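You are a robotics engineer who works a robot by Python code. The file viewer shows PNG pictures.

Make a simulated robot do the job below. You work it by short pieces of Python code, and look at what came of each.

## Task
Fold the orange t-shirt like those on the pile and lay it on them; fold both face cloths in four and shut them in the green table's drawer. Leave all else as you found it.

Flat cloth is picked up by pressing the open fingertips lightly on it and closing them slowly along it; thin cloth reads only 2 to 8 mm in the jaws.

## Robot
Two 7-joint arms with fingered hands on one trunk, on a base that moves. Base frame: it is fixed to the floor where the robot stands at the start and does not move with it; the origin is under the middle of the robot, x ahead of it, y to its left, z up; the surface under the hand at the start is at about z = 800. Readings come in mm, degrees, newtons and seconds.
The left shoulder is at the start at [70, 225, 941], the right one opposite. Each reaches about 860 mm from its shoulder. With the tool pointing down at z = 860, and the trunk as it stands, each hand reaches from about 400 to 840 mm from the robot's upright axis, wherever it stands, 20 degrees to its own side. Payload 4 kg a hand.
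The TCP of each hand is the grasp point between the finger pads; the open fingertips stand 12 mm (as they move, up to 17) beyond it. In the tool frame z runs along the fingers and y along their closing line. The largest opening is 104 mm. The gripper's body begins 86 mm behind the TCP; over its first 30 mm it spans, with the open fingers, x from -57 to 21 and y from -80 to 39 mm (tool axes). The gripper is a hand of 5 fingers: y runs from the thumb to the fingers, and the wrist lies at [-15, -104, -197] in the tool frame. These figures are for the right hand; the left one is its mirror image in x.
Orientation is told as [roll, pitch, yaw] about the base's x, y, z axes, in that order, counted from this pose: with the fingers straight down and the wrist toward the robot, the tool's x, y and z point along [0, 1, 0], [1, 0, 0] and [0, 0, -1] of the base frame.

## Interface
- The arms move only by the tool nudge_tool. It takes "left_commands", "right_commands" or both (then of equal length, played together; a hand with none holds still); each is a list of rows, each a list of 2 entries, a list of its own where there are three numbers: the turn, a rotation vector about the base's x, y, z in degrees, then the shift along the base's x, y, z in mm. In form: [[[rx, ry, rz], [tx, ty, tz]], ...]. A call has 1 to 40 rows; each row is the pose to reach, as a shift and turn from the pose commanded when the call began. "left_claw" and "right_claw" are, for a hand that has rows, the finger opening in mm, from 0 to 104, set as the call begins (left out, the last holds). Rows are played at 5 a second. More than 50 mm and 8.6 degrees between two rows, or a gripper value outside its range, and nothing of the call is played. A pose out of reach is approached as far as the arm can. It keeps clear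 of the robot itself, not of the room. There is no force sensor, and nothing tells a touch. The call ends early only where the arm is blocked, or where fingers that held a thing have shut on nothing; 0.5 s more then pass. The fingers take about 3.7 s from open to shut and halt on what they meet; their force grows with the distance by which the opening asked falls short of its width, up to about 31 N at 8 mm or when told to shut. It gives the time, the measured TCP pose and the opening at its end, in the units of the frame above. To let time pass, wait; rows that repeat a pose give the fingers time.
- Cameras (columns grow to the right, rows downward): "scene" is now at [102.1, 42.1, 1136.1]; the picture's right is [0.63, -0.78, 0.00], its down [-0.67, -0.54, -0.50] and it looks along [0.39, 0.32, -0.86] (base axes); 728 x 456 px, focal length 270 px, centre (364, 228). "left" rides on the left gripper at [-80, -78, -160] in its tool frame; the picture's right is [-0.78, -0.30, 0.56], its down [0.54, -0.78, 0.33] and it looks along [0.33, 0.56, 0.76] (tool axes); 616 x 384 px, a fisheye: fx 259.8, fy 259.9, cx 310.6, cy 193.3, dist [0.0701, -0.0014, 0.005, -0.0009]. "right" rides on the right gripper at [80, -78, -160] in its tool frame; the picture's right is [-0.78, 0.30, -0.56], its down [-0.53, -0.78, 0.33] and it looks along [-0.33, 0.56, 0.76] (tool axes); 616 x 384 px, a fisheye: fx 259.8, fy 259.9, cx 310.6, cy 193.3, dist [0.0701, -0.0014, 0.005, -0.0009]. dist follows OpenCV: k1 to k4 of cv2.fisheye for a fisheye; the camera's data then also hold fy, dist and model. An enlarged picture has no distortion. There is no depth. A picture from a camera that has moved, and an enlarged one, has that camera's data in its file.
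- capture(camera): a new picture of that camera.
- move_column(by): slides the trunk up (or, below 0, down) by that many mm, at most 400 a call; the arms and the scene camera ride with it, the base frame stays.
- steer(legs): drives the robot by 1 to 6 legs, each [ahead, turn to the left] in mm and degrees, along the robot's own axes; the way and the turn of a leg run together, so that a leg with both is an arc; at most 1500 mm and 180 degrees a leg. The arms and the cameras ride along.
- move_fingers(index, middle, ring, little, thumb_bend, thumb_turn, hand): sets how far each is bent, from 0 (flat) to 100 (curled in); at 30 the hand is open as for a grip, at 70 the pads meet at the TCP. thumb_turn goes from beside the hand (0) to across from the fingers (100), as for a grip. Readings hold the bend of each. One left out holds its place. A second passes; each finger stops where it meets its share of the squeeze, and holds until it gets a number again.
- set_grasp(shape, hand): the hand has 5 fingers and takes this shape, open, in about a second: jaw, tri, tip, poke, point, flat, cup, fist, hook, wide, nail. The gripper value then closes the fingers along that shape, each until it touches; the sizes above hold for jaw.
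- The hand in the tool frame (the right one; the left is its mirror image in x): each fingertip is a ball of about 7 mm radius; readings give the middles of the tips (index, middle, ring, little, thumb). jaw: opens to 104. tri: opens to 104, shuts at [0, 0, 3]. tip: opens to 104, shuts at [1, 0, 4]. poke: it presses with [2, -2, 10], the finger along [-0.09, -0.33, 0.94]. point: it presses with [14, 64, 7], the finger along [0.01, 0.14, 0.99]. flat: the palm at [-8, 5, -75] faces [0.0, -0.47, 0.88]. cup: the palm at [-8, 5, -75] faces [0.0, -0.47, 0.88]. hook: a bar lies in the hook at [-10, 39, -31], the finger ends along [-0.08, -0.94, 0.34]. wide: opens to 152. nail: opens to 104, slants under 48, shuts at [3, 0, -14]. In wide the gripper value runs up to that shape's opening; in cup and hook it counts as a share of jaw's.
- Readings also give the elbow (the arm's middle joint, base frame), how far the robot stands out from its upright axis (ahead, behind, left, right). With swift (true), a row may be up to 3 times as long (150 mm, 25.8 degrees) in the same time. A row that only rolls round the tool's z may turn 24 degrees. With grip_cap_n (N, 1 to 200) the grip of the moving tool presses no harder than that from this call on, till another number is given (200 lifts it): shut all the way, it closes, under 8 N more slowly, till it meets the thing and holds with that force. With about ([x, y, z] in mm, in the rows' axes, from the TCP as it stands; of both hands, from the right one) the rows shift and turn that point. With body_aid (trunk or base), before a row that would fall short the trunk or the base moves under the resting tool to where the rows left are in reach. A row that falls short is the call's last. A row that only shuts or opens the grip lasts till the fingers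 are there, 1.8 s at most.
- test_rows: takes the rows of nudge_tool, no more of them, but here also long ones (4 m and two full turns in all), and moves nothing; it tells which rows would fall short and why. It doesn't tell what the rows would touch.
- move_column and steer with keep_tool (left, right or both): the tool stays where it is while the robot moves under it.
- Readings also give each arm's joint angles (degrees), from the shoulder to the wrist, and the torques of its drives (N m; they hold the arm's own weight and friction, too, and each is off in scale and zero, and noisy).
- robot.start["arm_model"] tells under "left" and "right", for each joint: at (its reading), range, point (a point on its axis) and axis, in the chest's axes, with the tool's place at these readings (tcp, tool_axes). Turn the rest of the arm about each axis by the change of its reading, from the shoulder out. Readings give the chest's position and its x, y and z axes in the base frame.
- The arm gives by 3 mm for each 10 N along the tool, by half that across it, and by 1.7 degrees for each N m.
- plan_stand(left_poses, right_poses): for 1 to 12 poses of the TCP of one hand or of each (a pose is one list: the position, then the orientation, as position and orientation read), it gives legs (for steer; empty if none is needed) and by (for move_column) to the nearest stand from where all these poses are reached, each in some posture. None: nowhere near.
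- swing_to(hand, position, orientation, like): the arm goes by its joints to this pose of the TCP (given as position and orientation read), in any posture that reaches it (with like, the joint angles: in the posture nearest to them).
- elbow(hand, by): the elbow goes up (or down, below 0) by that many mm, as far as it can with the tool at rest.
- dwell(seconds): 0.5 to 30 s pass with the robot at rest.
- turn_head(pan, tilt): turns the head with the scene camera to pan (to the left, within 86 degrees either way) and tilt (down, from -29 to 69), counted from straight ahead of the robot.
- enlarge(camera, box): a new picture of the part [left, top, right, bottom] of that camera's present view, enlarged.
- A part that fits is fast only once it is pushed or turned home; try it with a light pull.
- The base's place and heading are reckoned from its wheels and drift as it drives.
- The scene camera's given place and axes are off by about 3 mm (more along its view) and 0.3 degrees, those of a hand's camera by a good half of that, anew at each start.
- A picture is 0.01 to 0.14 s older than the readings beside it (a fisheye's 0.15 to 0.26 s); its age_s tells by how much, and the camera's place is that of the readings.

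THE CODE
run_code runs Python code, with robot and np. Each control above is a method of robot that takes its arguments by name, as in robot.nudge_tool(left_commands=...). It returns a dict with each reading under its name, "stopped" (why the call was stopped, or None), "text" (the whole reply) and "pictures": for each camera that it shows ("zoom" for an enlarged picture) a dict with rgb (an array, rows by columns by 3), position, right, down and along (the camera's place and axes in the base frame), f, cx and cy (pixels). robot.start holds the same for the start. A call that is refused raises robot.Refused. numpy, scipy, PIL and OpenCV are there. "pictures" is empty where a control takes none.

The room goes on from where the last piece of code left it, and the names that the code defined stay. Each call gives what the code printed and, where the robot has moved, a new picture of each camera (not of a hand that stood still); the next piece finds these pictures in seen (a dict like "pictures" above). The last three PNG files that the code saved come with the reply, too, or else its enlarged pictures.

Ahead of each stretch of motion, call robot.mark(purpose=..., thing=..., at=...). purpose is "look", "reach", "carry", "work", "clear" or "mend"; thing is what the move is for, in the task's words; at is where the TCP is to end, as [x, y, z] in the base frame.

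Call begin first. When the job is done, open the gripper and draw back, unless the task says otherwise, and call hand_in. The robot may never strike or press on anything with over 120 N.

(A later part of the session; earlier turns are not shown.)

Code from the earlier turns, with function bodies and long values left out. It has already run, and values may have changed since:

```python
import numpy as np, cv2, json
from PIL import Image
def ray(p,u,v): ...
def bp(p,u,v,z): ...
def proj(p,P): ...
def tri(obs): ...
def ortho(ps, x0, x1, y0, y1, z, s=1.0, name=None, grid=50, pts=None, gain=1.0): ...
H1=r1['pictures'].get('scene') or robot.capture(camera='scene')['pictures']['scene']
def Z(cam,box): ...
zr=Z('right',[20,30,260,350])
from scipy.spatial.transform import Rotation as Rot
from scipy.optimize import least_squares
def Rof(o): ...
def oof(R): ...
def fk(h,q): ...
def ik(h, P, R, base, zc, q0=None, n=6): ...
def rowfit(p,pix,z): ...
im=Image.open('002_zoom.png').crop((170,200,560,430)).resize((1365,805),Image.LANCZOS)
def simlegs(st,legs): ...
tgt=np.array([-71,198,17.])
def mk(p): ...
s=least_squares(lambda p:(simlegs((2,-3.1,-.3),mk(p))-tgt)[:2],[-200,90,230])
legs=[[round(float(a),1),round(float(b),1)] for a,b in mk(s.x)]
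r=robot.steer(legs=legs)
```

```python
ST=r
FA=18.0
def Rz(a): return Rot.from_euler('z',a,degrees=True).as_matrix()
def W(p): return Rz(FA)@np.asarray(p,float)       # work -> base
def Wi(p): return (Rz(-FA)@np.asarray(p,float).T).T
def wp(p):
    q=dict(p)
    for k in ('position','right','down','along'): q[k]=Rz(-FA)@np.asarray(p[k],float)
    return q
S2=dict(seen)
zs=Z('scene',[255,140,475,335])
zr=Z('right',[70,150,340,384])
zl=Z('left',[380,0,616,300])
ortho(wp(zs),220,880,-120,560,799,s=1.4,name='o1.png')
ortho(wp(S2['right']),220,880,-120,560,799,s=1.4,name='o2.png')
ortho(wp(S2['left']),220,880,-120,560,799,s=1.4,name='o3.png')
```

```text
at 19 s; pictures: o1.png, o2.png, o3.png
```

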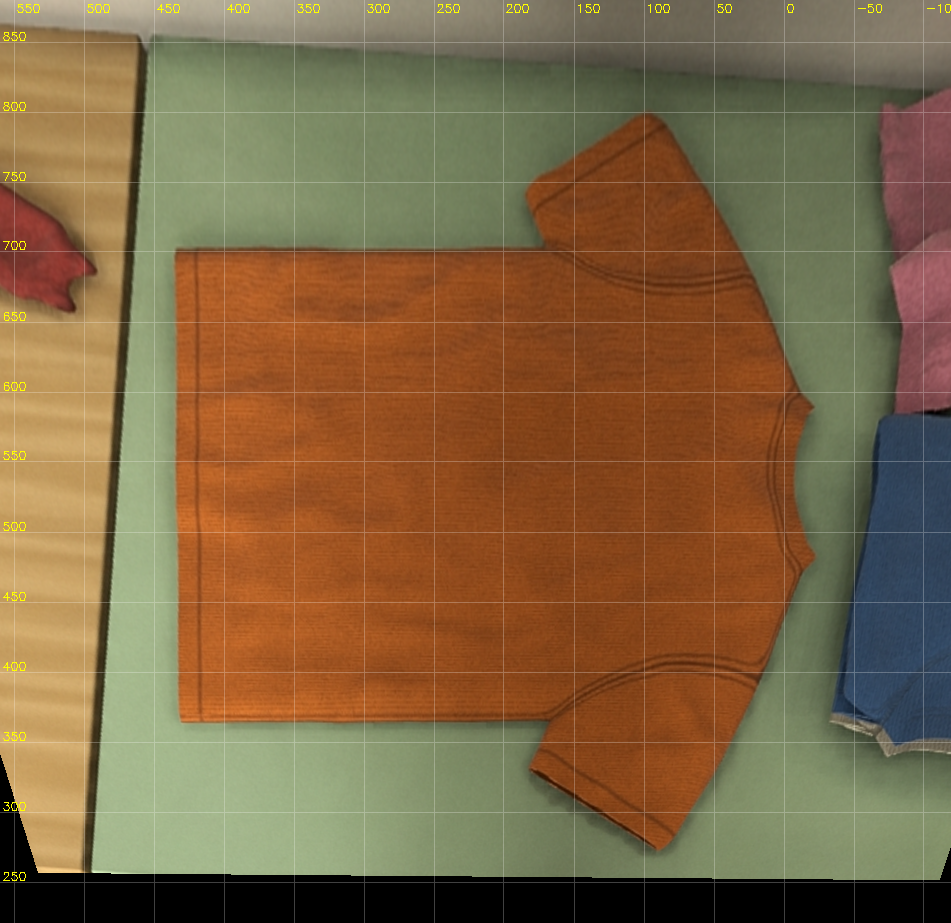

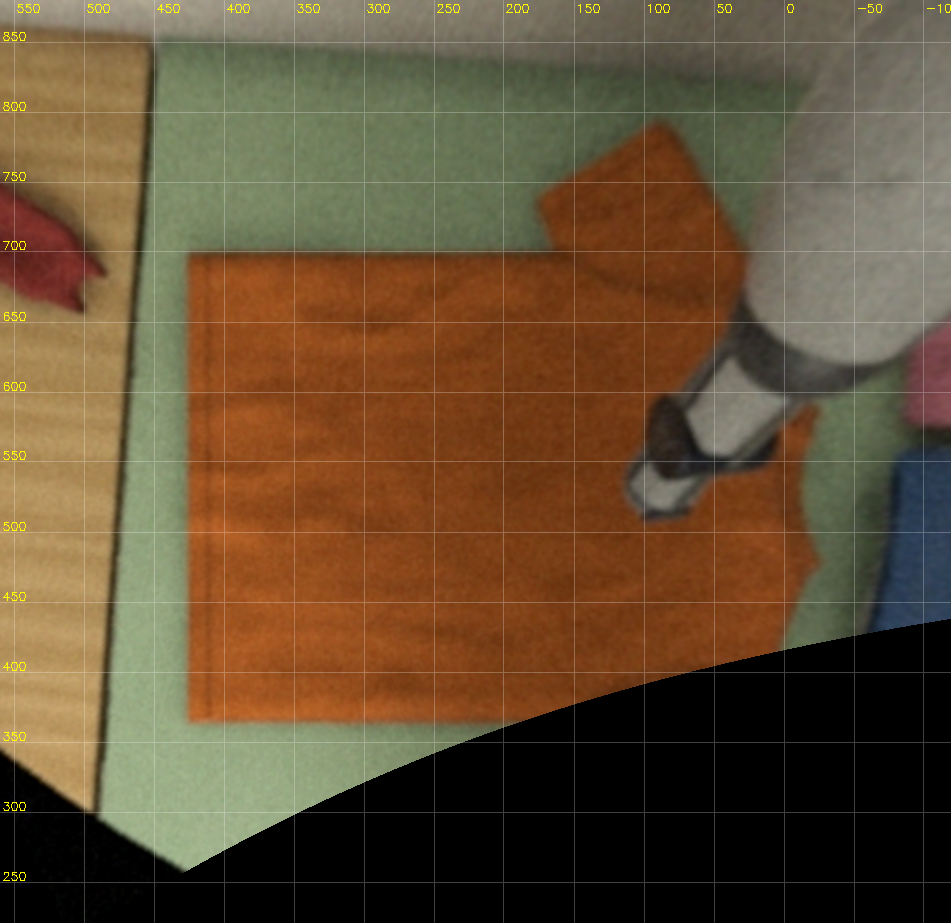

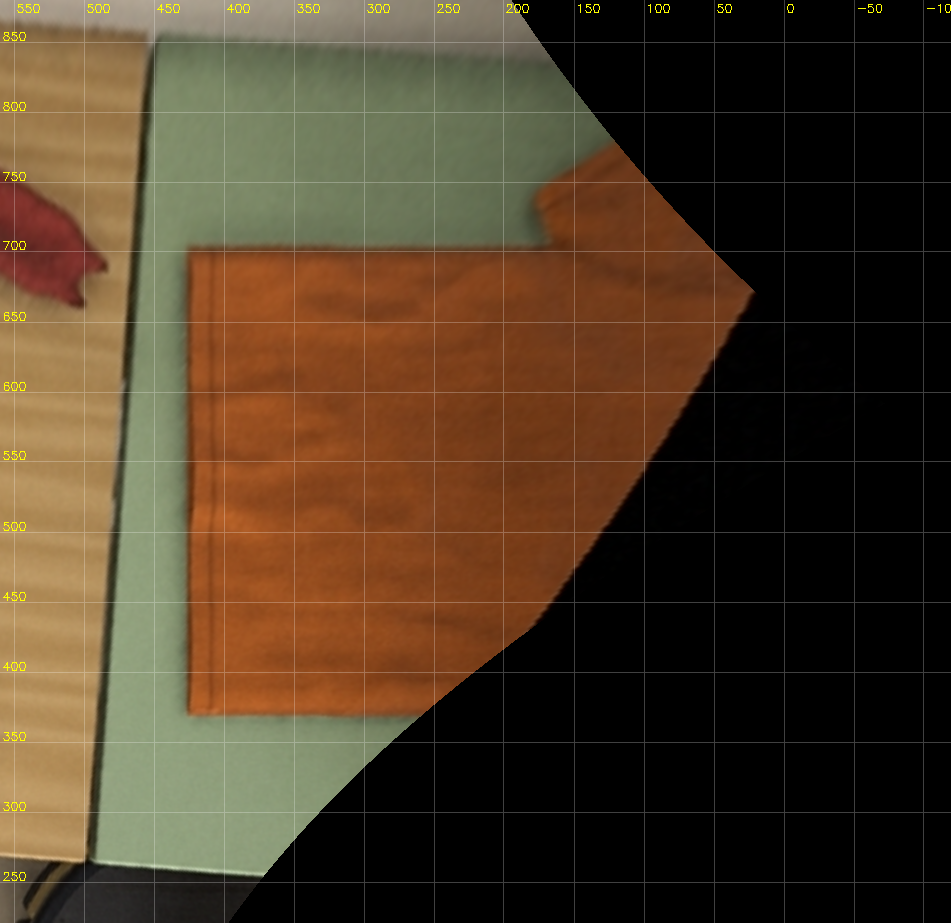

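```python
HS=('left','right')
CMD={}
def sync(r,hands=HS):
    global ST
    ST=r
    for h in hands: CMD[h]=(np.array(r[h+'_position'],float),Rof(r[h+'_orientation']))
sync(ST)
def WR(o): return Rz(FA)@Rof(o)
def cur(h):
    P,R=CMD[h];return Wi(P),oof(Rz(-FA)@R)
def base():
    c=ST['chest position'];return (c[0],c[1],ST['robot x, y, heading'][2]),c[2]
def wik(h,p,o,n=3,b=None,zc=None):
    bb,z=base();q,e,el=ik(h,W(p),WR(o),b or bb,zc or z,n=n);return q.astype(int).tolist(),e,Wi(el).round(0).tolist()
def mkrows(h,poses):
    P0,Rr=CMD[h]
    return [[Rot.from_matrix(R@Rr.T).as_rotvec(degrees=True).round(3).tolist(),(P-P0).round(2).tolist()] for P,R in poses]
def toB(w):
    p,o=w;o=np.asarray(o,float);return W(p),(Rz(FA)@o if o.shape==(3,3) else WR(o))
def dense(paths,step=35,astep=7.5,n=None):
    # paths: {hand:[(p,o),...]} in the work frame, the same count for both hands
    hs=list(paths);K=len(paths[hs[0]]);out={h:[] for h in hs};prev={h:CMD[h] for h in hs}
    for k in range(K):
        nxt={h:toB(paths[h][k]) for h in hs};m=1
        st=step[k] if isinstance(step,(list,tuple)) else step
        for h in hs:
            m=max(m,int(np.ceil(np.linalg.norm(nxt[h][0]-prev[h][0])/st-1e-6)),int(np.ceil(np.degrees(Rot.from_matrix(nxt[h][1]@prev[h][1].T).magnitude())/astep-1e-6)))
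        if n: m=max(m,n[k] if isinstance(n,(list,tuple)) else n)
        for h in hs:
            rv=Rot.from_matrix(nxt[h][1]@prev[h][1].T).as_rotvec()
            for j in range(1,m+1):
                out[h].append((prev[h][0]+(nxt[h][0]-prev[h][0])*j/m,Rot.from_rotvec(rv*j/m).as_matrix()@prev[h][1]))
        prev=nxt
    return out
def show(r,hands=HS):
    print('t',r['time'],'stopped',r['stopped'],'chest z',r['chest position'][2])
    for h in hands:
        p=Wi(r[h+'_position']);o=oof(Rz(-FA)@Rof(r[h+'_orientation']))
        print(' ',h,p.round(1),o.round(1),'err',(p-cur(h)[0]).round(1),'w',r[h+'_grip_width'],'q',np.round(r[h+'_joint angles']).astype(int).tolist(),'elb',Wi(r[h+'_elbow']).round(0))
def tips(r,h):
    R=Rof(r[h+'_orientation']);return Wi(np.array(r[h+'_position'])+np.array(r[h+'_fingertips'])@R.T).round(1)
def test(paths,**k):
    d=dense(paths,**k);r=robot.test_rows(**{h+'_commands':mkrows(h,d[h]) for h in d});print(len(d[list(d)[0]]),'rows:',r['text'][:700]);return r
def go(paths,claw=None,step=35,astep=7.5,n=None,quiet=False,**kw):
    global ST
    d=dense(paths,step,astep,n);N=len(d[list(d)[0]])
    for i in range(0,N,40):
        a={h+'_commands':mkrows(h,d[h][i:i+40]) for h in d}
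        if claw is not None and i==0:
            for h in d:
                c=claw.get(h) if isinstance(claw,dict) else claw
                if c is not None: a[h+'_claw']=c
        r=robot.nudge_tool(**a,**kw);ST=r
        for h in d: CMD[h]=d[h][i:i+40][-1]
        err=max(np.linalg.norm(np.array(r[h+'_position'])-CMD[h][0]) for h in d)
        if r['stopped'] or err>12:
            show(r,list(d));print(r['text'][:600]);sync(r,list(d));raise RuntimeError('move fell short')
    if not quiet: show(r,list(d))
    return r
def swing(h,p,o,like=None):
    if like is None: like=wik(h,p,o)[0]
    r=robot.swing_to(hand=h,position=W(p).round(1).tolist(),orientation=oof(WR(o)).round(2).tolist(),like=list(like))
    sync(r,[h]);show(r,[h]);return r
def mark(purpose,thing,p): robot.mark(purpose=purpose,thing=thing,at=W(p).round(0).tolist())
print(Wi(ST['chest position']))
for h,p,o in [('right',[322,118,812],[0,0,-30]),('right',[322,118,812],[0,0,0]),('right',[560,118,825],[0,25,30]),('left',[390,405,812],[0,0,0]),('left',[500,405,825],[0,25,0]),
  ('right',[750,118,812],[0,0,30]),('right',[500,118,825],[0,-30,-30]),('left',[680,405,812],[0,0,0]),('left',[580,405,825],[0,-30,0])]:
    print(h,p,o,wik(h,p,o))
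```

```text
[  -9.25492621  215.19218466 1184.8       ]
right [322, 118, 812] [0, 0, -30] ([-16, -4, -38, 133, -46, -98, 47], 0.0, [-17.0, 25.0, 865.0])
right [322, 118, 812] [0, 0, 0] ([-13, 12, -36, 139, -20, -91, 31], 0.0, [0.0, -64.0, 864.0])
right [560, 118, 825] [0, 25, 30] ([69, 24, -80, 76, 67, -75, 22], 0.0, [348.0, -128.0, 1076.0])
left [390, 405, 812] [0, 0, 0] ([9, 48, -40, 135, 11, -82, 57], 0.0, [115.0, 674.0, 958.0])
left [500, 405, 825] [0, 25, 0] ([50, 41, -59, 99, 53, -88, 48], 0.0, [271.0, 641.0, 1026.0])
right [750, 118, 812] [0, 0, 30] ([69, 3, -62, 21, 70, -44, -21], 0.0, [370.0, -12.0, 1076.0])
right [500, 118, 825] [0, -30, -30] ([7, 2, -43, 106, -57, -84, 66], 0.0, [112.0, -7.0, 859.0])
left [680, 405, 812] [0, 0, 0] ([48, 24, -46, 72, 27, -64, 33], 0.0, [299.0, 561.0, 989.0])
left [580, 405, 825] [0, -30, 0] ([13, 33, -35, 108, -15, -50, 55], 0.0, [145.0, 608.0, 913.0])
at 19 s; pictures: none, as the robot has not moved
```

```python
mark('reach','orange t-shirt',[320,119,900])
swing('right',[320,119,900],[0,0,-22])
mark('reach','orange t-shirt',[388,404,900])
swing('left',[388,404,900],[0,0,0])
A1={c:robot.capture(camera=c)['pictures'][c] for c in ('left','right','scene')}
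r=go({'left':[([388,404,840],[0,0,0])],'right':[([320,119,840],[0,0,-22])]},claw=34,n=10)
for h in HS: print(h,r[h+'_fingertips'],r[h+'_bend'])
```

```text
t 24.6 stopped None chest z 1183.7
  right [320.4 119.1 899.8] [ -0.1   0.3 -21.8] err [0. 0. 0.] w 103.7 q [96, 18, -118, 144, 54, -102, 150] elb [ 375. -100. 1211.]
t 28.2 stopped None chest z 1184.6
  left [387.9 404.1 900. ] [ 0.1 -0.1  0.3] err [0. 0. 0.] w 103.7 q [32, 56, -51, 144, 27, -93, 68] elb [ 182.  703. 1025.]
t 30.7 stopped None chest z 1182.8
  left [387.8 403.9 839.8] [ 0.1  0.  -0.3] err [-0.2 -0.1 -0.2] w 33.8 q [25, 56, -55, 138, 17, -84, 69] elb [ 160.  703. 1008.]
  right [319.1 119.1 839.9] [  0.   0. -22.] err [-0.9  0.1 -0.1] w 33.5 q [89, 15, -127, 138, 43, -100, 153] elb [ 379.  -86. 1167.]
left [[-6.0, 23.7, 3.3], [10.8, 24.5, 4.3], [26.5, 25.7, -0.4], [41.9, 27.4, -12.3], [0.0, -25.3, 3.9]] [57.0, 57.0, 57.0, 57.0, 57.0, 100.0]
right [[5.8, 24.3, 3.9], [-11.6, 23.6, 4.1], [-27.2, 25.3, -0.2], [-42.4, 27.5, -12.2], [-0.3, -24.8, 3.2]] [57.0, 57.0, 57.0, 57.0, 57.0, 100.0]
at 31 s; pictures: scene, right, left
```

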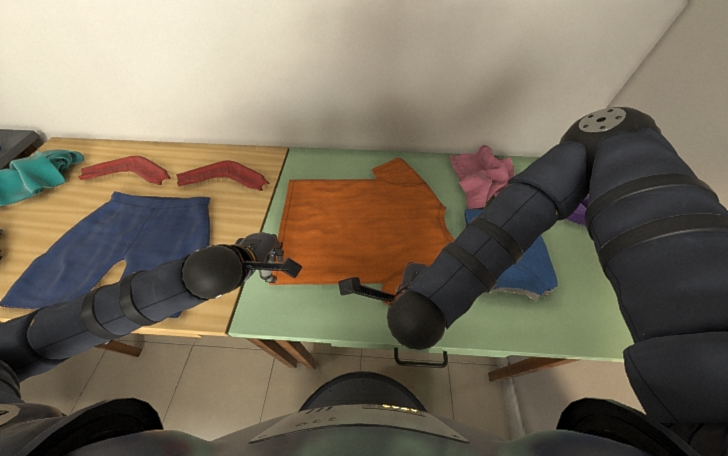

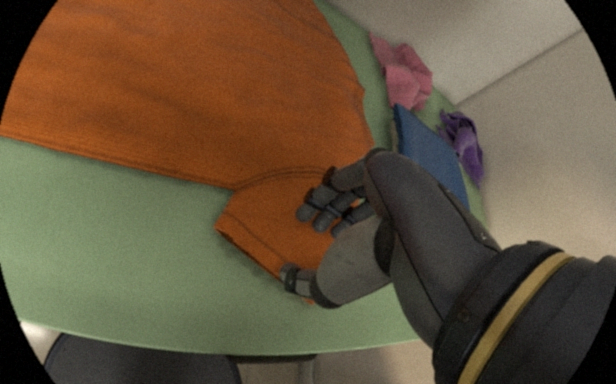

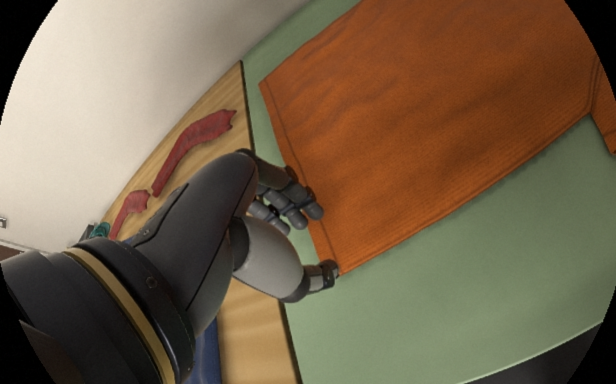

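```python
A2=dict(seen)
def gray(im): return cv2.cvtColor(im,cv2.COLOR_RGB2LAB).astype(np.float32)
def zscan(p1,p2,box,zs,s=2):
    out=[]
    for z in zs:
        a=ortho(wp(p1),*box,z,s=s,grid=0);b=ortho(wp(p2),*box,z,s=s,grid=0)
        A=gray(a)[...,1];B=gray(b)[...,1];A=A-A.mean();B=B-B.mean()
        out.append(float((A*B).sum()/np.sqrt((A*A).sum()*(B*B).sum())))
    return zs[int(np.argmax(out))],round(max(out),3)
zz=np.arange(785,815,0.5)
for n1,p1 in (('L2',A2['left']),('L1',A1['left'])):
  for n2,p2 in (('R2',A2['right']),('R1',A1['right'])):
    print(n1,n2,zscan(p1,p2,(330,400,150,220),zz))
print('far sleeve',zscan(A1['left'],A1['right'],(690,800,130,220),zz))
ortho(wp(A2['left']),230,500,50,480,799,s=2,name='o1.png',pts=tips(ST,'left'))
ortho(wp(A2['right']),230,500,0,430,799,s=2,name='o2.png',pts=tips(ST,'right'))
```

```text
L2 R2 (np.float64(789.0), 0.92)
L2 R1 (np.float64(790.0), 0.922)
L1 R2 (np.float64(792.0), 0.989)
L1 R1 (np.float64(793.0), 0.992)
far sleeve (np.float64(785.0), 0.89)
at 31 s; pictures: o1.png, o2.png
```

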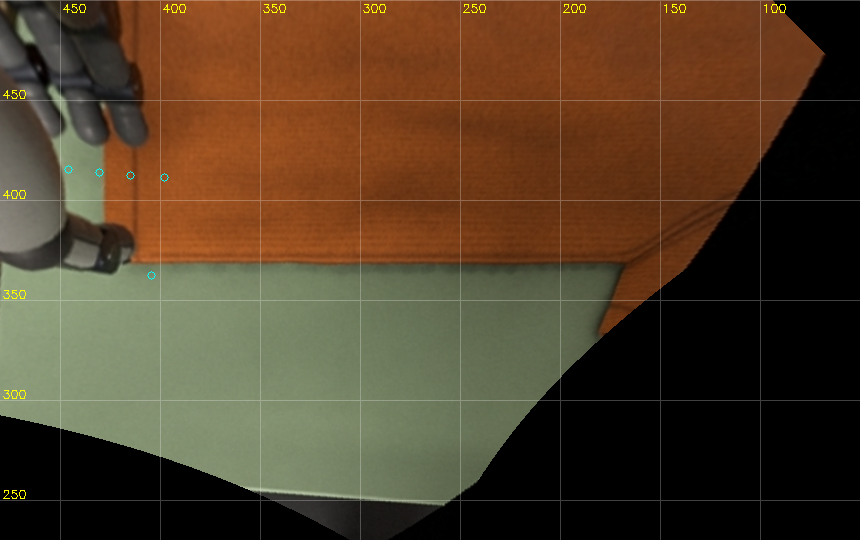

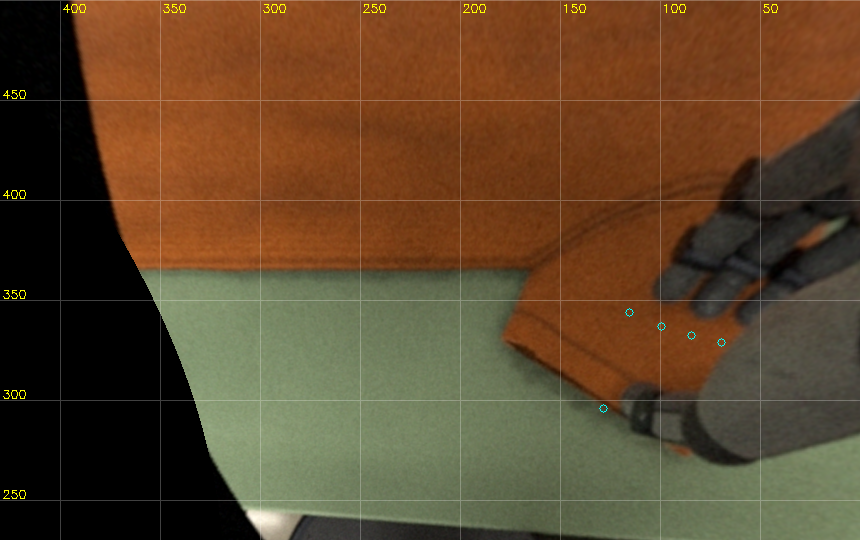

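```python
def feel(r,hands=HS):
    for h in hands:
        print(h,'cmd z',round(CMD[h][0][2],1),'z',r[h+'_position'][2],'o',r[h+'_orientation'],'w',r[h+'_grip_width'],'tq',r[h+'_joint torques'],'tipz',tips(r,h)[:,2].tolist())
PL=[393,403];PR=[323,119]
mark('reach','orange t-shirt',[393,403,807])
feel(ST)
r=go({'left':[(PL+[820],[0,0,0]),(PL+[812],[0,0,0])],'right':[(PR+[820],[0,0,-22]),(PR+[812],[0,0,-22])]},step=[12,5],quiet=True);feel(r)
r=go({'left':[(PL+[808],[0,0,0])],'right':[(PR+[808],[0,0,-22])]},n=2,quiet=True);feel(r)
```

```text
left cmd z 840.0 z 839.8 o [0.1, 0.0, 17.7] w 33.8 tq [8.72, 6.19, 6.07, 3.79, -0.89, 0.34, 0.15] tipz [836.5, 835.5, 840.2, 852.2, 835.9]
right cmd z 840.0 z 839.9 o [0.0, 0.0, -4.0] w 33.5 tq [11.89, -0.08, 3.52, 2.51, -0.29, -0.71, -0.14] tipz [836.0, 835.8, 840.1, 852.1, 836.7]
left cmd z 812.0 z 813.2 o [0.1, -0.2, 17.7] w 33.8 tq [6.79, 5.99, 5.21, 4.06, -0.55, 0.22, 0.2] tipz [809.3, 809.0, 813.7, 825.7, 809.2]
right cmd z 812.0 z 813.6 o [0.0, -0.2, -4.0] w 33.8 tq [10.54, 0.13, 2.9, 2.39, -0.27, -0.3, -0.13] tipz [809.8, 809.6, 813.9, 825.9, 810.3]
left cmd z 808.0 z 812.7 o [0.1, -0.7, 17.8] w 33.8 tq [4.55, 6.81, 2.87, 2.19, 0.17, 0.06, 0.17] tipz [809.0, 808.7, 813.5, 825.4, 808.5]
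right cmd z 808.0 z 812.8 o [0.3, -0.7, -4.1] w 35.6 tq [8.79, -0.17, 1.65, 1.97, 0.45, 0.67, -0.25] tipz [809.2, 809.2, 813.2, 825.1, 809.3]
at 33 s; pictures: scene, right, left
```

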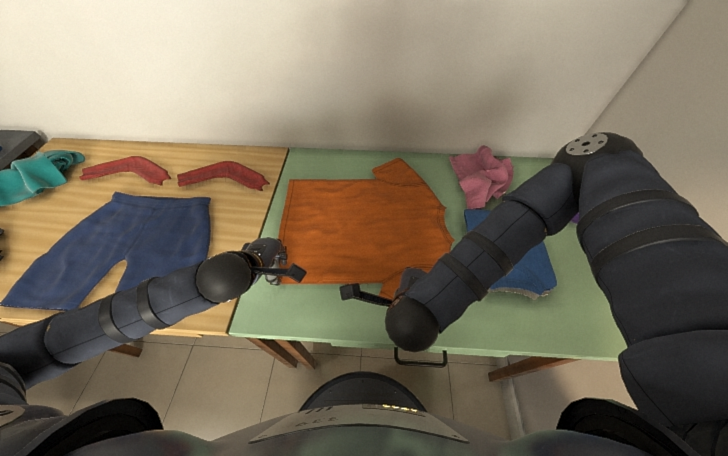

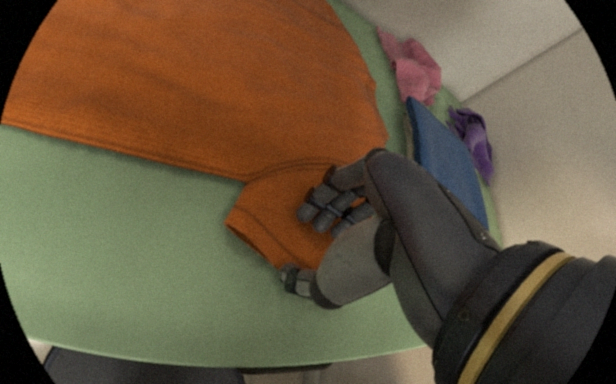

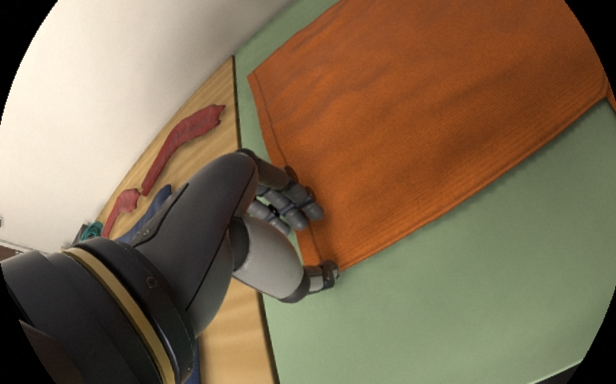

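```python
ZT=801.;ZG=811.
mark('work','orange t-shirt',[408,403,811])
dR=Rz(-22)@[1,0,0]
pl=np.array(PL+[ZG]);pr=np.array(PR+[ZG])
r=go({'left':[(pl,[0,0,0]),(pl+[15,0,0],[0,0,0]),(pl+[15,0,0],[0,0,0])],'right':[(pr,[0,0,-22]),(pr+15*dR,[0,0,-22]),(pr+15*dR,[0,0,-22])]},claw=0,n=[1,6,3]);feel(r)
a=Z('left',[220,150,420,330]);b=Z('right',[200,130,400,320])
```

```text
t 35.5 stopped None chest z 1183.8
  left [407.8 403.2 812.9] [ 0.1 -0.2 -0.2] err [-0.2  0.2  1.9] w 0.0 q [24, 54, -56, 132, 15, -79, 67] elb [161. 694. 998.]
  right [336.2 113.6 814. ] [  0.3  -0.3 -22. ] err [-0.8  0.2  3. ] w 0.0 q [85, 19, -128, 134, 37, -98, 148] elb [ 373. -104. 1145.]
left cmd z 811.0 z 812.9 o [0.1, -0.2, 17.8] w 0.0 tq [6.98, 6.74, 4.85, 3.18, -0.51, 0.21, 0.21] tipz [808.8, 810.2, 811.6, 825.3, 809.8]
right cmd z 811.0 z 814.0 o [0.3, -0.3, -4.0] w 0.0 tq [10.14, -0.05, 2.17, 1.62, -0.06, -0.36, -0.2] tipz [809.0, 809.5, 812.8, 826.2, 810.3]
at 35 s; pictures: scene, right, left, 037_zoom.png, 038_zoom.png
```

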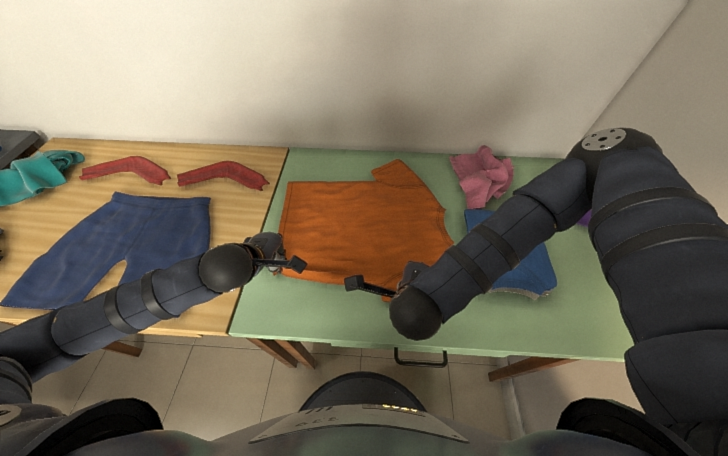

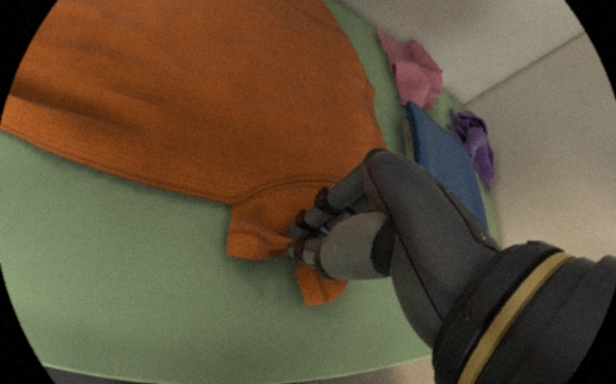

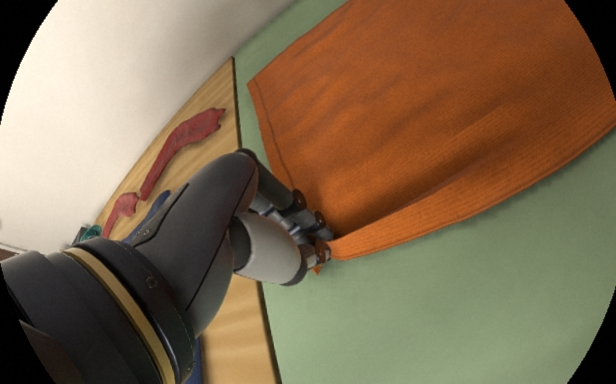

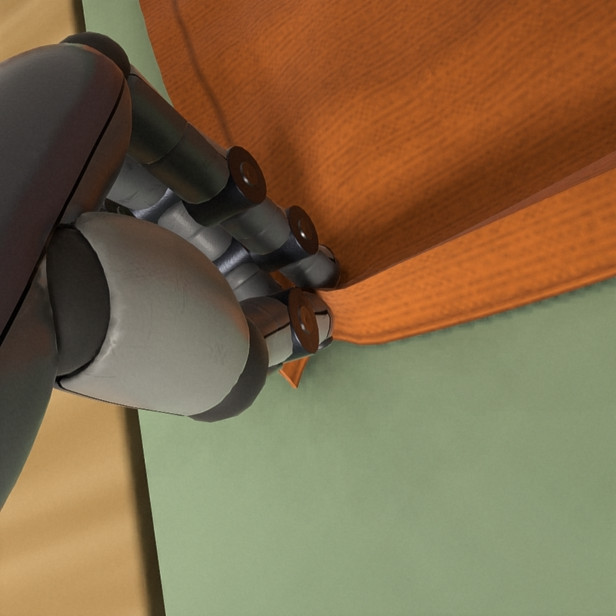

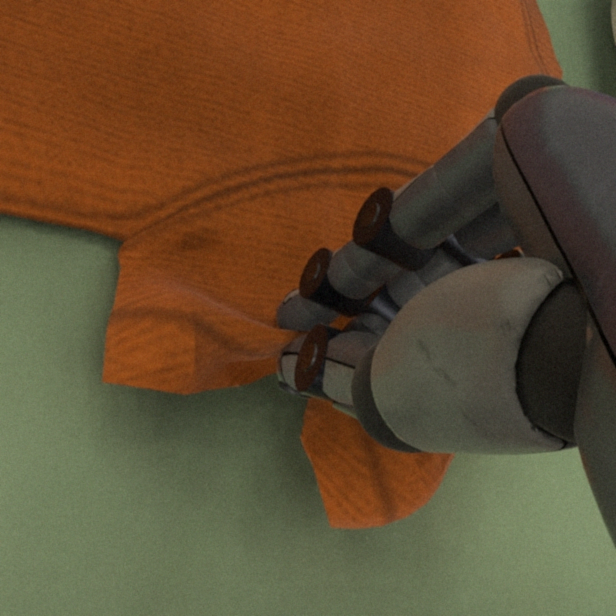

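```python
mark('work','orange t-shirt',[470,403,840])
r=go({'left':[([411,403,826],[0,0,0]),([420,403,840],[0,3,0])],'right':[([343,113,840],[0,0,-20]),([366,113,872],[0,3,-15])]},step=18)
def top(name='o1.png',box=(220,880,-120,560),z=804,s=1.3,zbox=None,gain=1.0,pts=None):
    p=robot.capture(camera='scene')['pictures']['scene']
    C=np.array([W([a,b,z]) for a in box[:2] for b in box[2:]]);uv=proj(p,C)
    bb=[max(0,uv[:,0].min()-2),max(0,uv[:,1].min()-2),min(728,uv[:,0].max()+2),min(456,uv[:,1].max()+2)]
    zz=Z('scene',[int(v) for v in bb])
    ortho([wp(p),wp(zz)],*box,z,s=s,name=name,gain=gain,pts=pts);return zz
zs=top()
```

```text
t 36.9 stopped None chest z 1184.5
  left [420.2 402.4 840.1] [ 0.1  2.9 -0.3] err [ 0.2 -0.6  0.1] w 0.0 q [30, 53, -54, 132, 24, -84, 64] elb [ 183.  691. 1007.]
  right [365.9 113.  873. ] [  0.3   2.6 -15.4] err [-0.1 -0.   1. ] w 0.0 q [97, 26, -123, 137, 45, -88, 135] elb [ 361. -142. 1209.]
at 37 s; pictures: scene, right, left, o1.png
```

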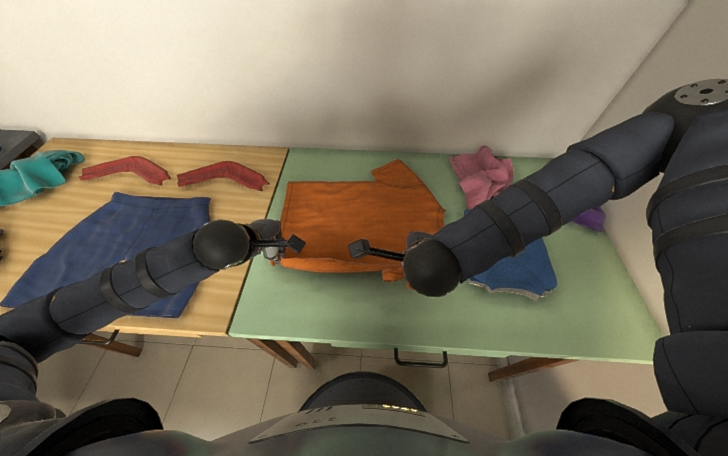

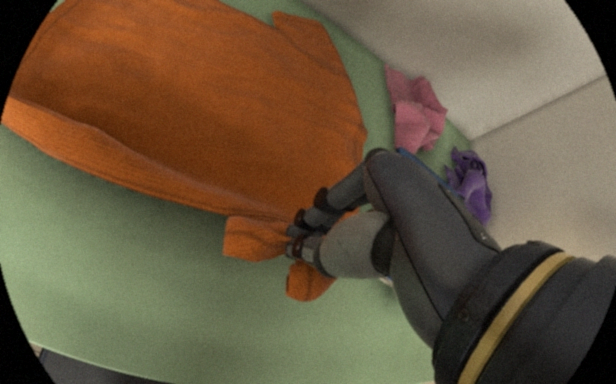

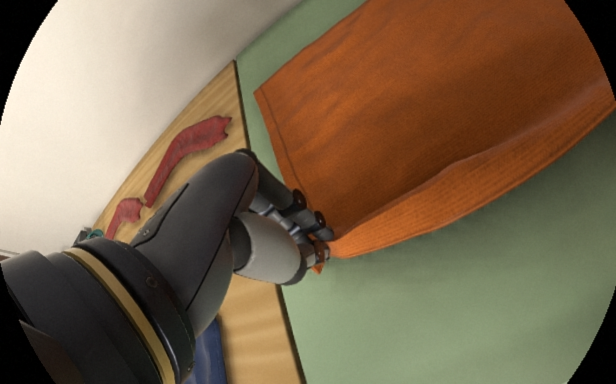

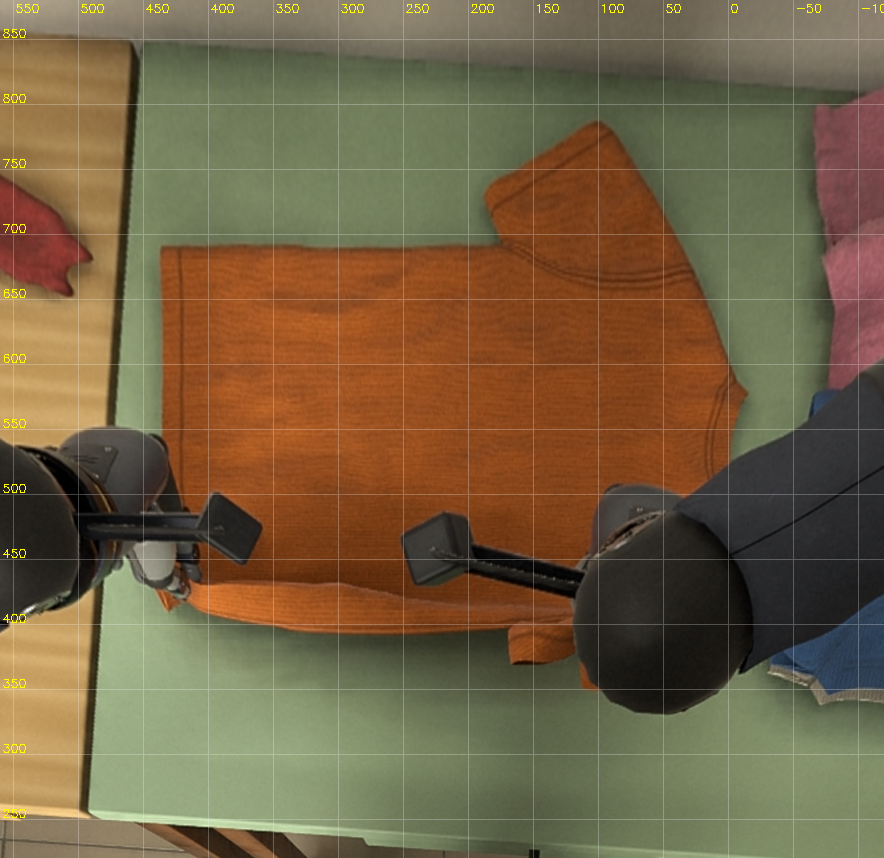

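```python
pth={'left':[([440,403,850],[0,15,0]),([464,403,843],[0,30,0]),([484,403,826],[0,42,0])],
     'right':[([420,113,900],[0,15,-3]),([487,113,888],[0,30,11]),([543,113,828],[0,42,22])]}
t=test(pth,step=22,astep=5)
mark('work','orange t-shirt',[484,403,826])
r=go(pth,step=22,astep=5)
zs=top()
a=Z('left',[200,100,500,340])
Image.fromarray(a['rgb']).save('o2.png')
```

```text
13 rows: every row is in reach
left fingertips at the last pose, as now bent (base frame): [[337.0, 526.0, 822.0], [331.0, 544.0, 822.0], [327.0, 559.0, 825.0], [332.0, 577.0, 833.0], [328.0, 532.0, 829.0]]
right fingertips at the last pose, as now bent (base frame): [[477.0, 282.0, 820.0], [486.0, 269.0, 822.0], [497.0, 253.0, 828.0], [515.0, 249.0, 836.0], [474.0, 273.0, 829.0]]
t 40.3 stopped None chest z 1184.8
  left [484.8 402.9 825.3] [-0.3 42.1 -0.3] err [ 0.8 -0.1 -0.7] w 0.0 q [50, 33, -53, 85, 59, -102, 40] elb [ 291.  602. 1010.]
  right [543.2 113.3 828.4] [-0.2 41.9 21.5] err [0.2 0.3 0.4] w 0.0 q [87, 13, -114, 60, 102, -72, 23] elb [ 382.  -71. 1160.]
at 40 s; pictures: scene, right, left, o1.png, o2.png
```

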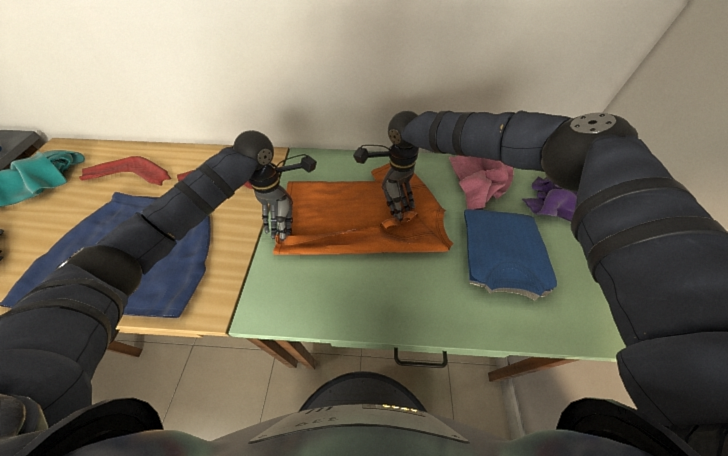

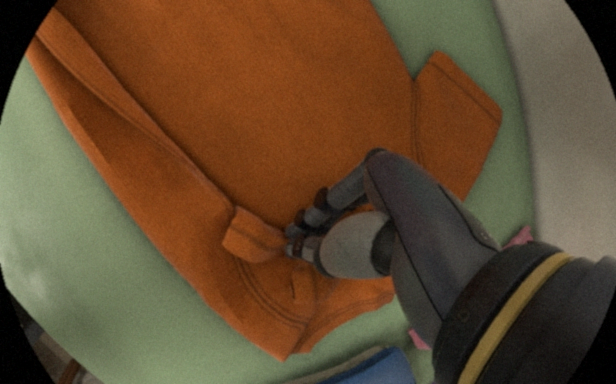

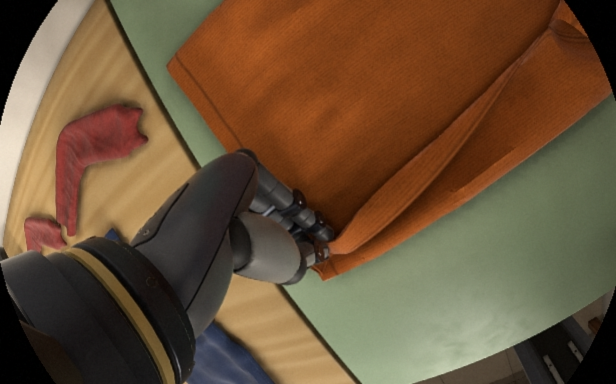

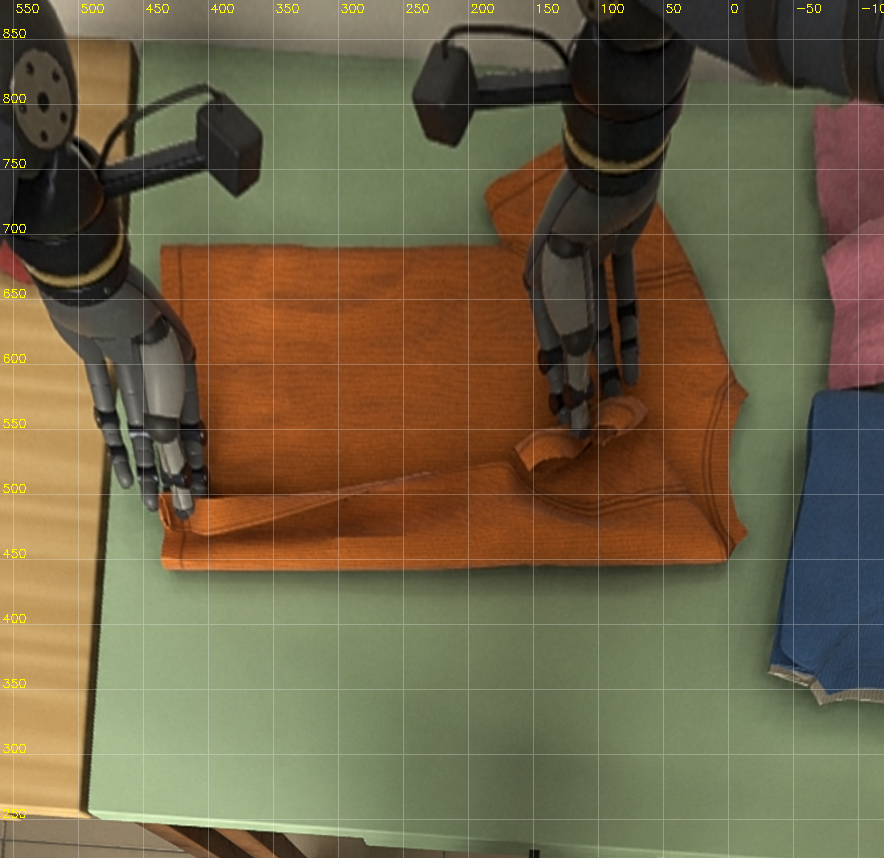

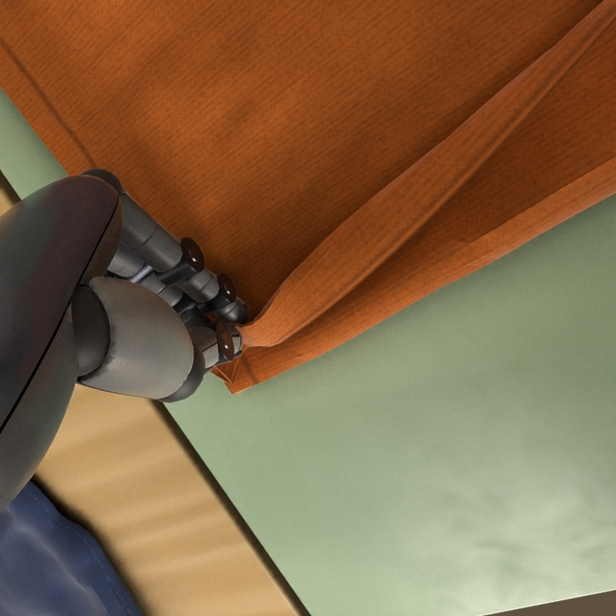

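```python
r=go({'left':[([474,403,825],[0,42,0])],'right':[([526,113,827],[0,42,22])]},step=7)
mark('clear','orange t-shirt',[545,403,850])
r=go({'left':[([474,403,828],[0,40,0]),([482,403,831],[0,36,0]),([520,403,829],[0,18,0]),([550,403,850],[0,8,0])],
      'right':[([526,113,830],[0,40,22]),([534,116,833],[0,36,22]),([572,128,831],[0,18,22]),([605,135,855],[0,8,22])]},claw=26,n=[2,2,4,2],step=20)
zs=top()
```

```text
t 41.3 stopped None chest z 1184.8
  left [474.4 402.4 825.5] [-0.3 42.  -0.3] err [ 0.4 -0.6  0.5] w 0.0 q [49, 34, -53, 88, 60, -102, 42] elb [ 285.  608. 1007.]
  right [525.8 112.6 827.4] [-0.4 41.7 21.3] err [-0.2 -0.4  0.4] w 0.0 q [88, 16, -114, 67, 100, -71, 27] elb [ 379.  -84. 1165.]
t 44.1 stopped None chest z 1187.1
  left [550.  402.5 849.8] [-0.1  8.1 -0.5] err [ 0.  -0.5 -0.2] w 28.4 q [45, 40, -53, 103, 38, -81, 48] elb [ 260.  639. 1012.]
  right [604.7 134.7 854.9] [ 0.1  7.6 21.8] err [-0.3 -0.3 -0.1] w 27.4 q [93, 24, -117, 83, 72, -43, 49] elb [ 365. -131. 1194.]
at 44 s; pictures: scene, right, left, o1.png
```

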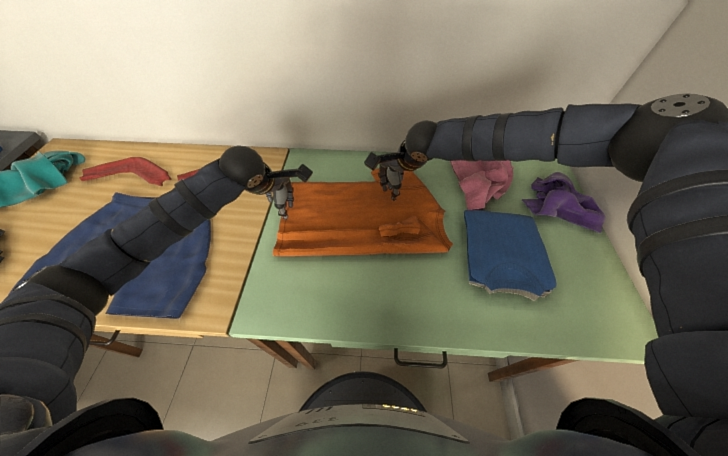

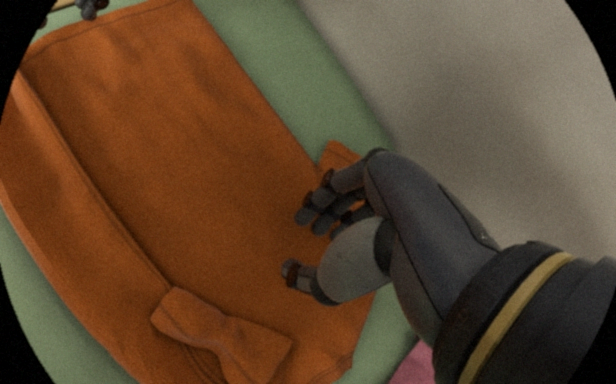

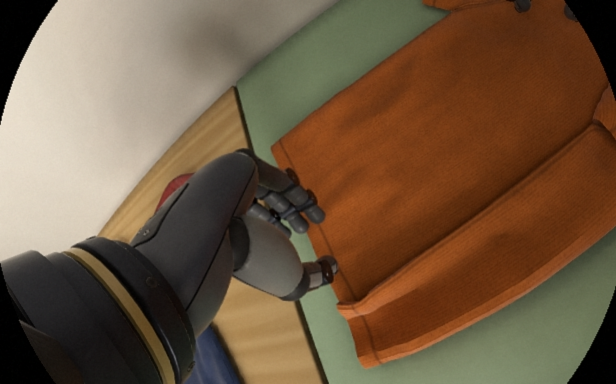

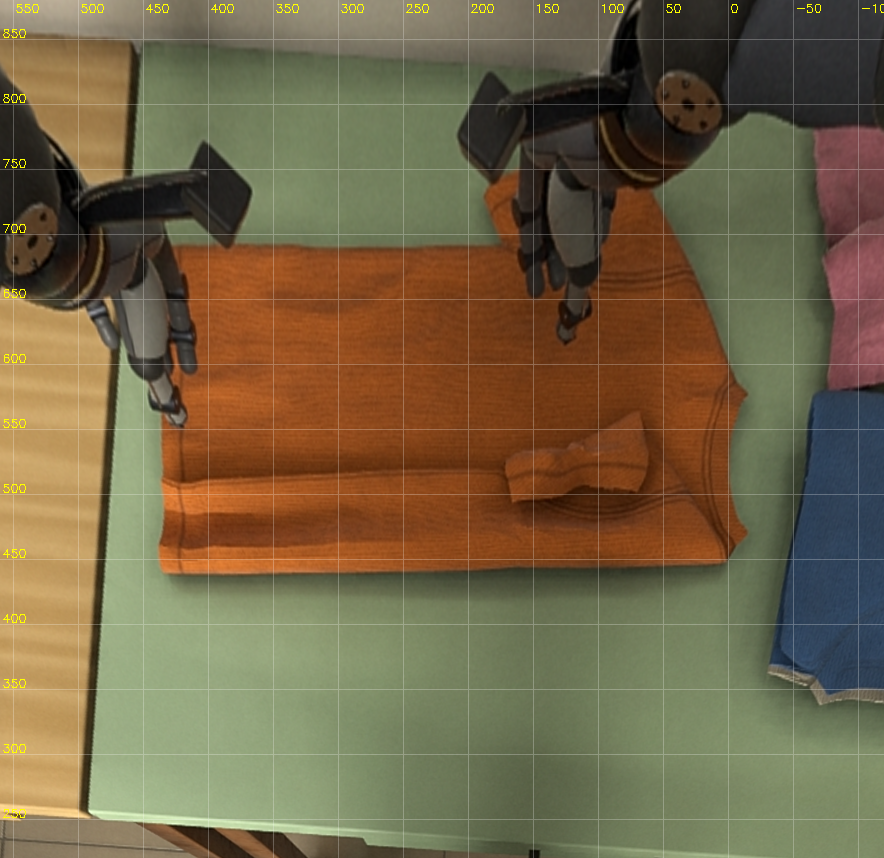

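```python
zr=Z('right',[130,260,320,384])
zs2=Z('scene',[360,200,450,262])
zl=Z('left',[320,240,440,380])
```

```text
at 44 s; pictures: 055_zoom.png, 056_zoom.png, 057_zoom.png
```

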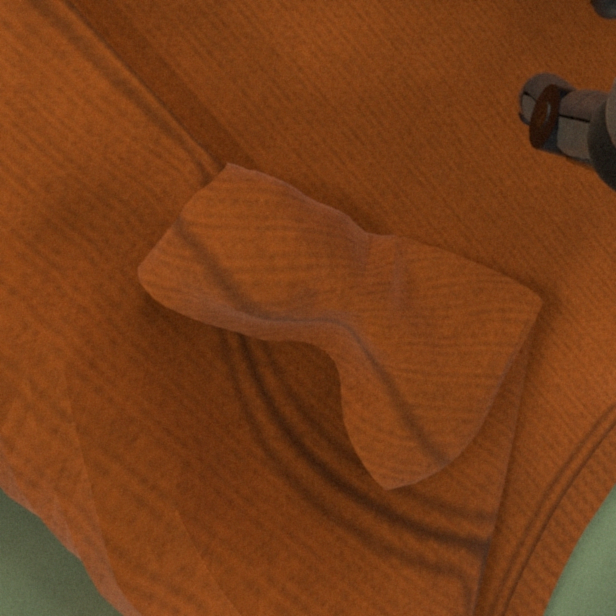

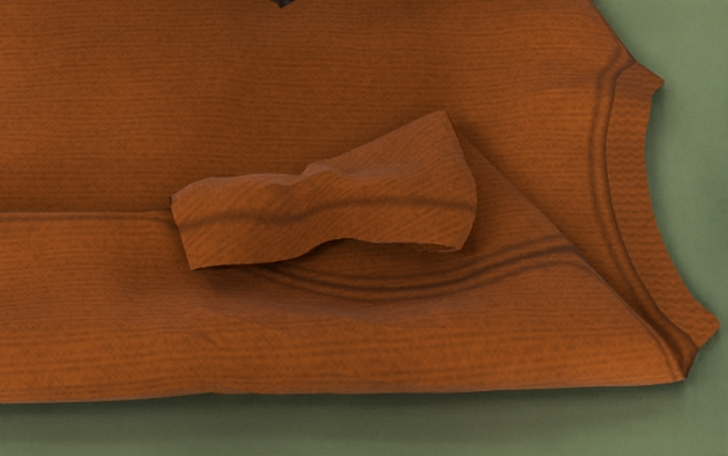

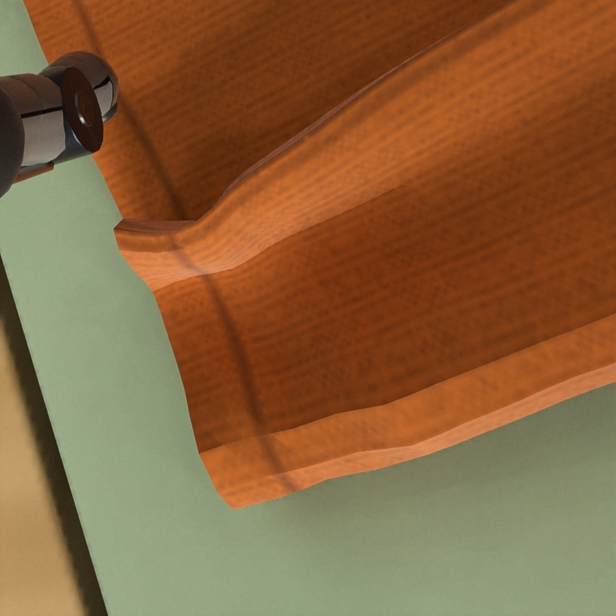

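```python
def wtri(obs):
    X,e=tri(obs);return Wi(X).round(1).tolist(),e
print('cuff lower corner',wtri([(zr,139,272),(zs2,192,269)]))
print('cuff top corner',wtri([(zr,388,488),(zs2,461,249)]))
print('notch',wtri([(zr,328,352),(zs2,345,238)]))
print('fold L',wtri([(zr,229,163),(zs2,171,197)]))
print('fold R',wtri([(zr,543,299),(zs2,444,111)]))
zs3=Z('scene',[262,205,352,267])
```

```text
cuff lower corner ([486.1, 164.0, 816.7], [2.4, 2.4])
cuff top corner ([492.2, 72.6, 819.2], [1.1, 1.1])
notch ([502.0, 110.2, 812.2], [1.8, 1.8])
fold L ([515.0, 170.6, 818.4], [1.9, 1.9])
fold R ([552.1, 70.9, 820.5], [2.0, 2.0])
at 44 s; pictures: 058_zoom.png
```

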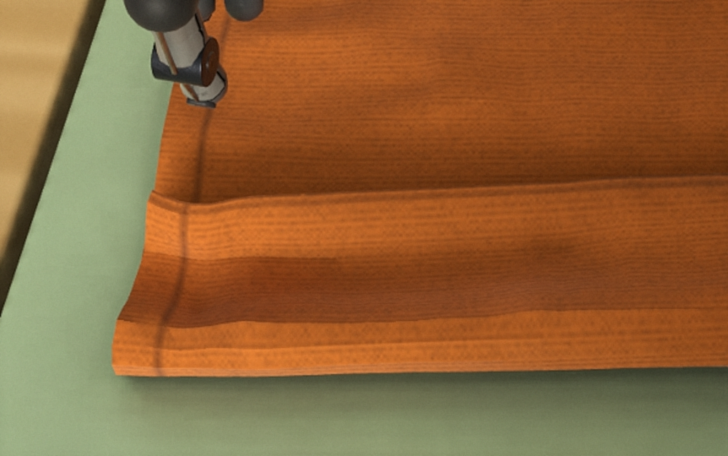

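```python
mark('work','orange t-shirt',[600,125,821])
r=go({'left':[([475,404,852],[0,0,0]),([464,404,835],[0,0,0]),([464,404,820],[0,0,0]),([545,404,819],[0,0,0]),([590,403,850],[0,0,0])],
      'right':[([480,122,855],[0,0,8]),([468,122,835],[0,0,8]),([468,122,821],[0,0,8]),([605,128,821],[0,0,15]),([650,128,855],[0,0,20])]},claw=4,step=[35,15,8,16,30])
zs=top()
```

```text
t 48.4 stopped None chest z 1184.8
  left [590.1 402.9 850.5] [-0.1  0.3 -0.5] err [ 0.1 -0.1  0.5] w 2.9 q [46, 39, -53, 99, 31, -74, 48] elb [ 265.  633. 1009.]
  right [649.9 128.7 855.7] [ 0.1 -0.2 19.8] err [-0.1  0.7  0.7] w 5.8 q [94, 22, -121, 78, 66, -34, 56] elb [ 369. -123. 1196.]
at 48 s; pictures: scene, right, left, o1.png
```

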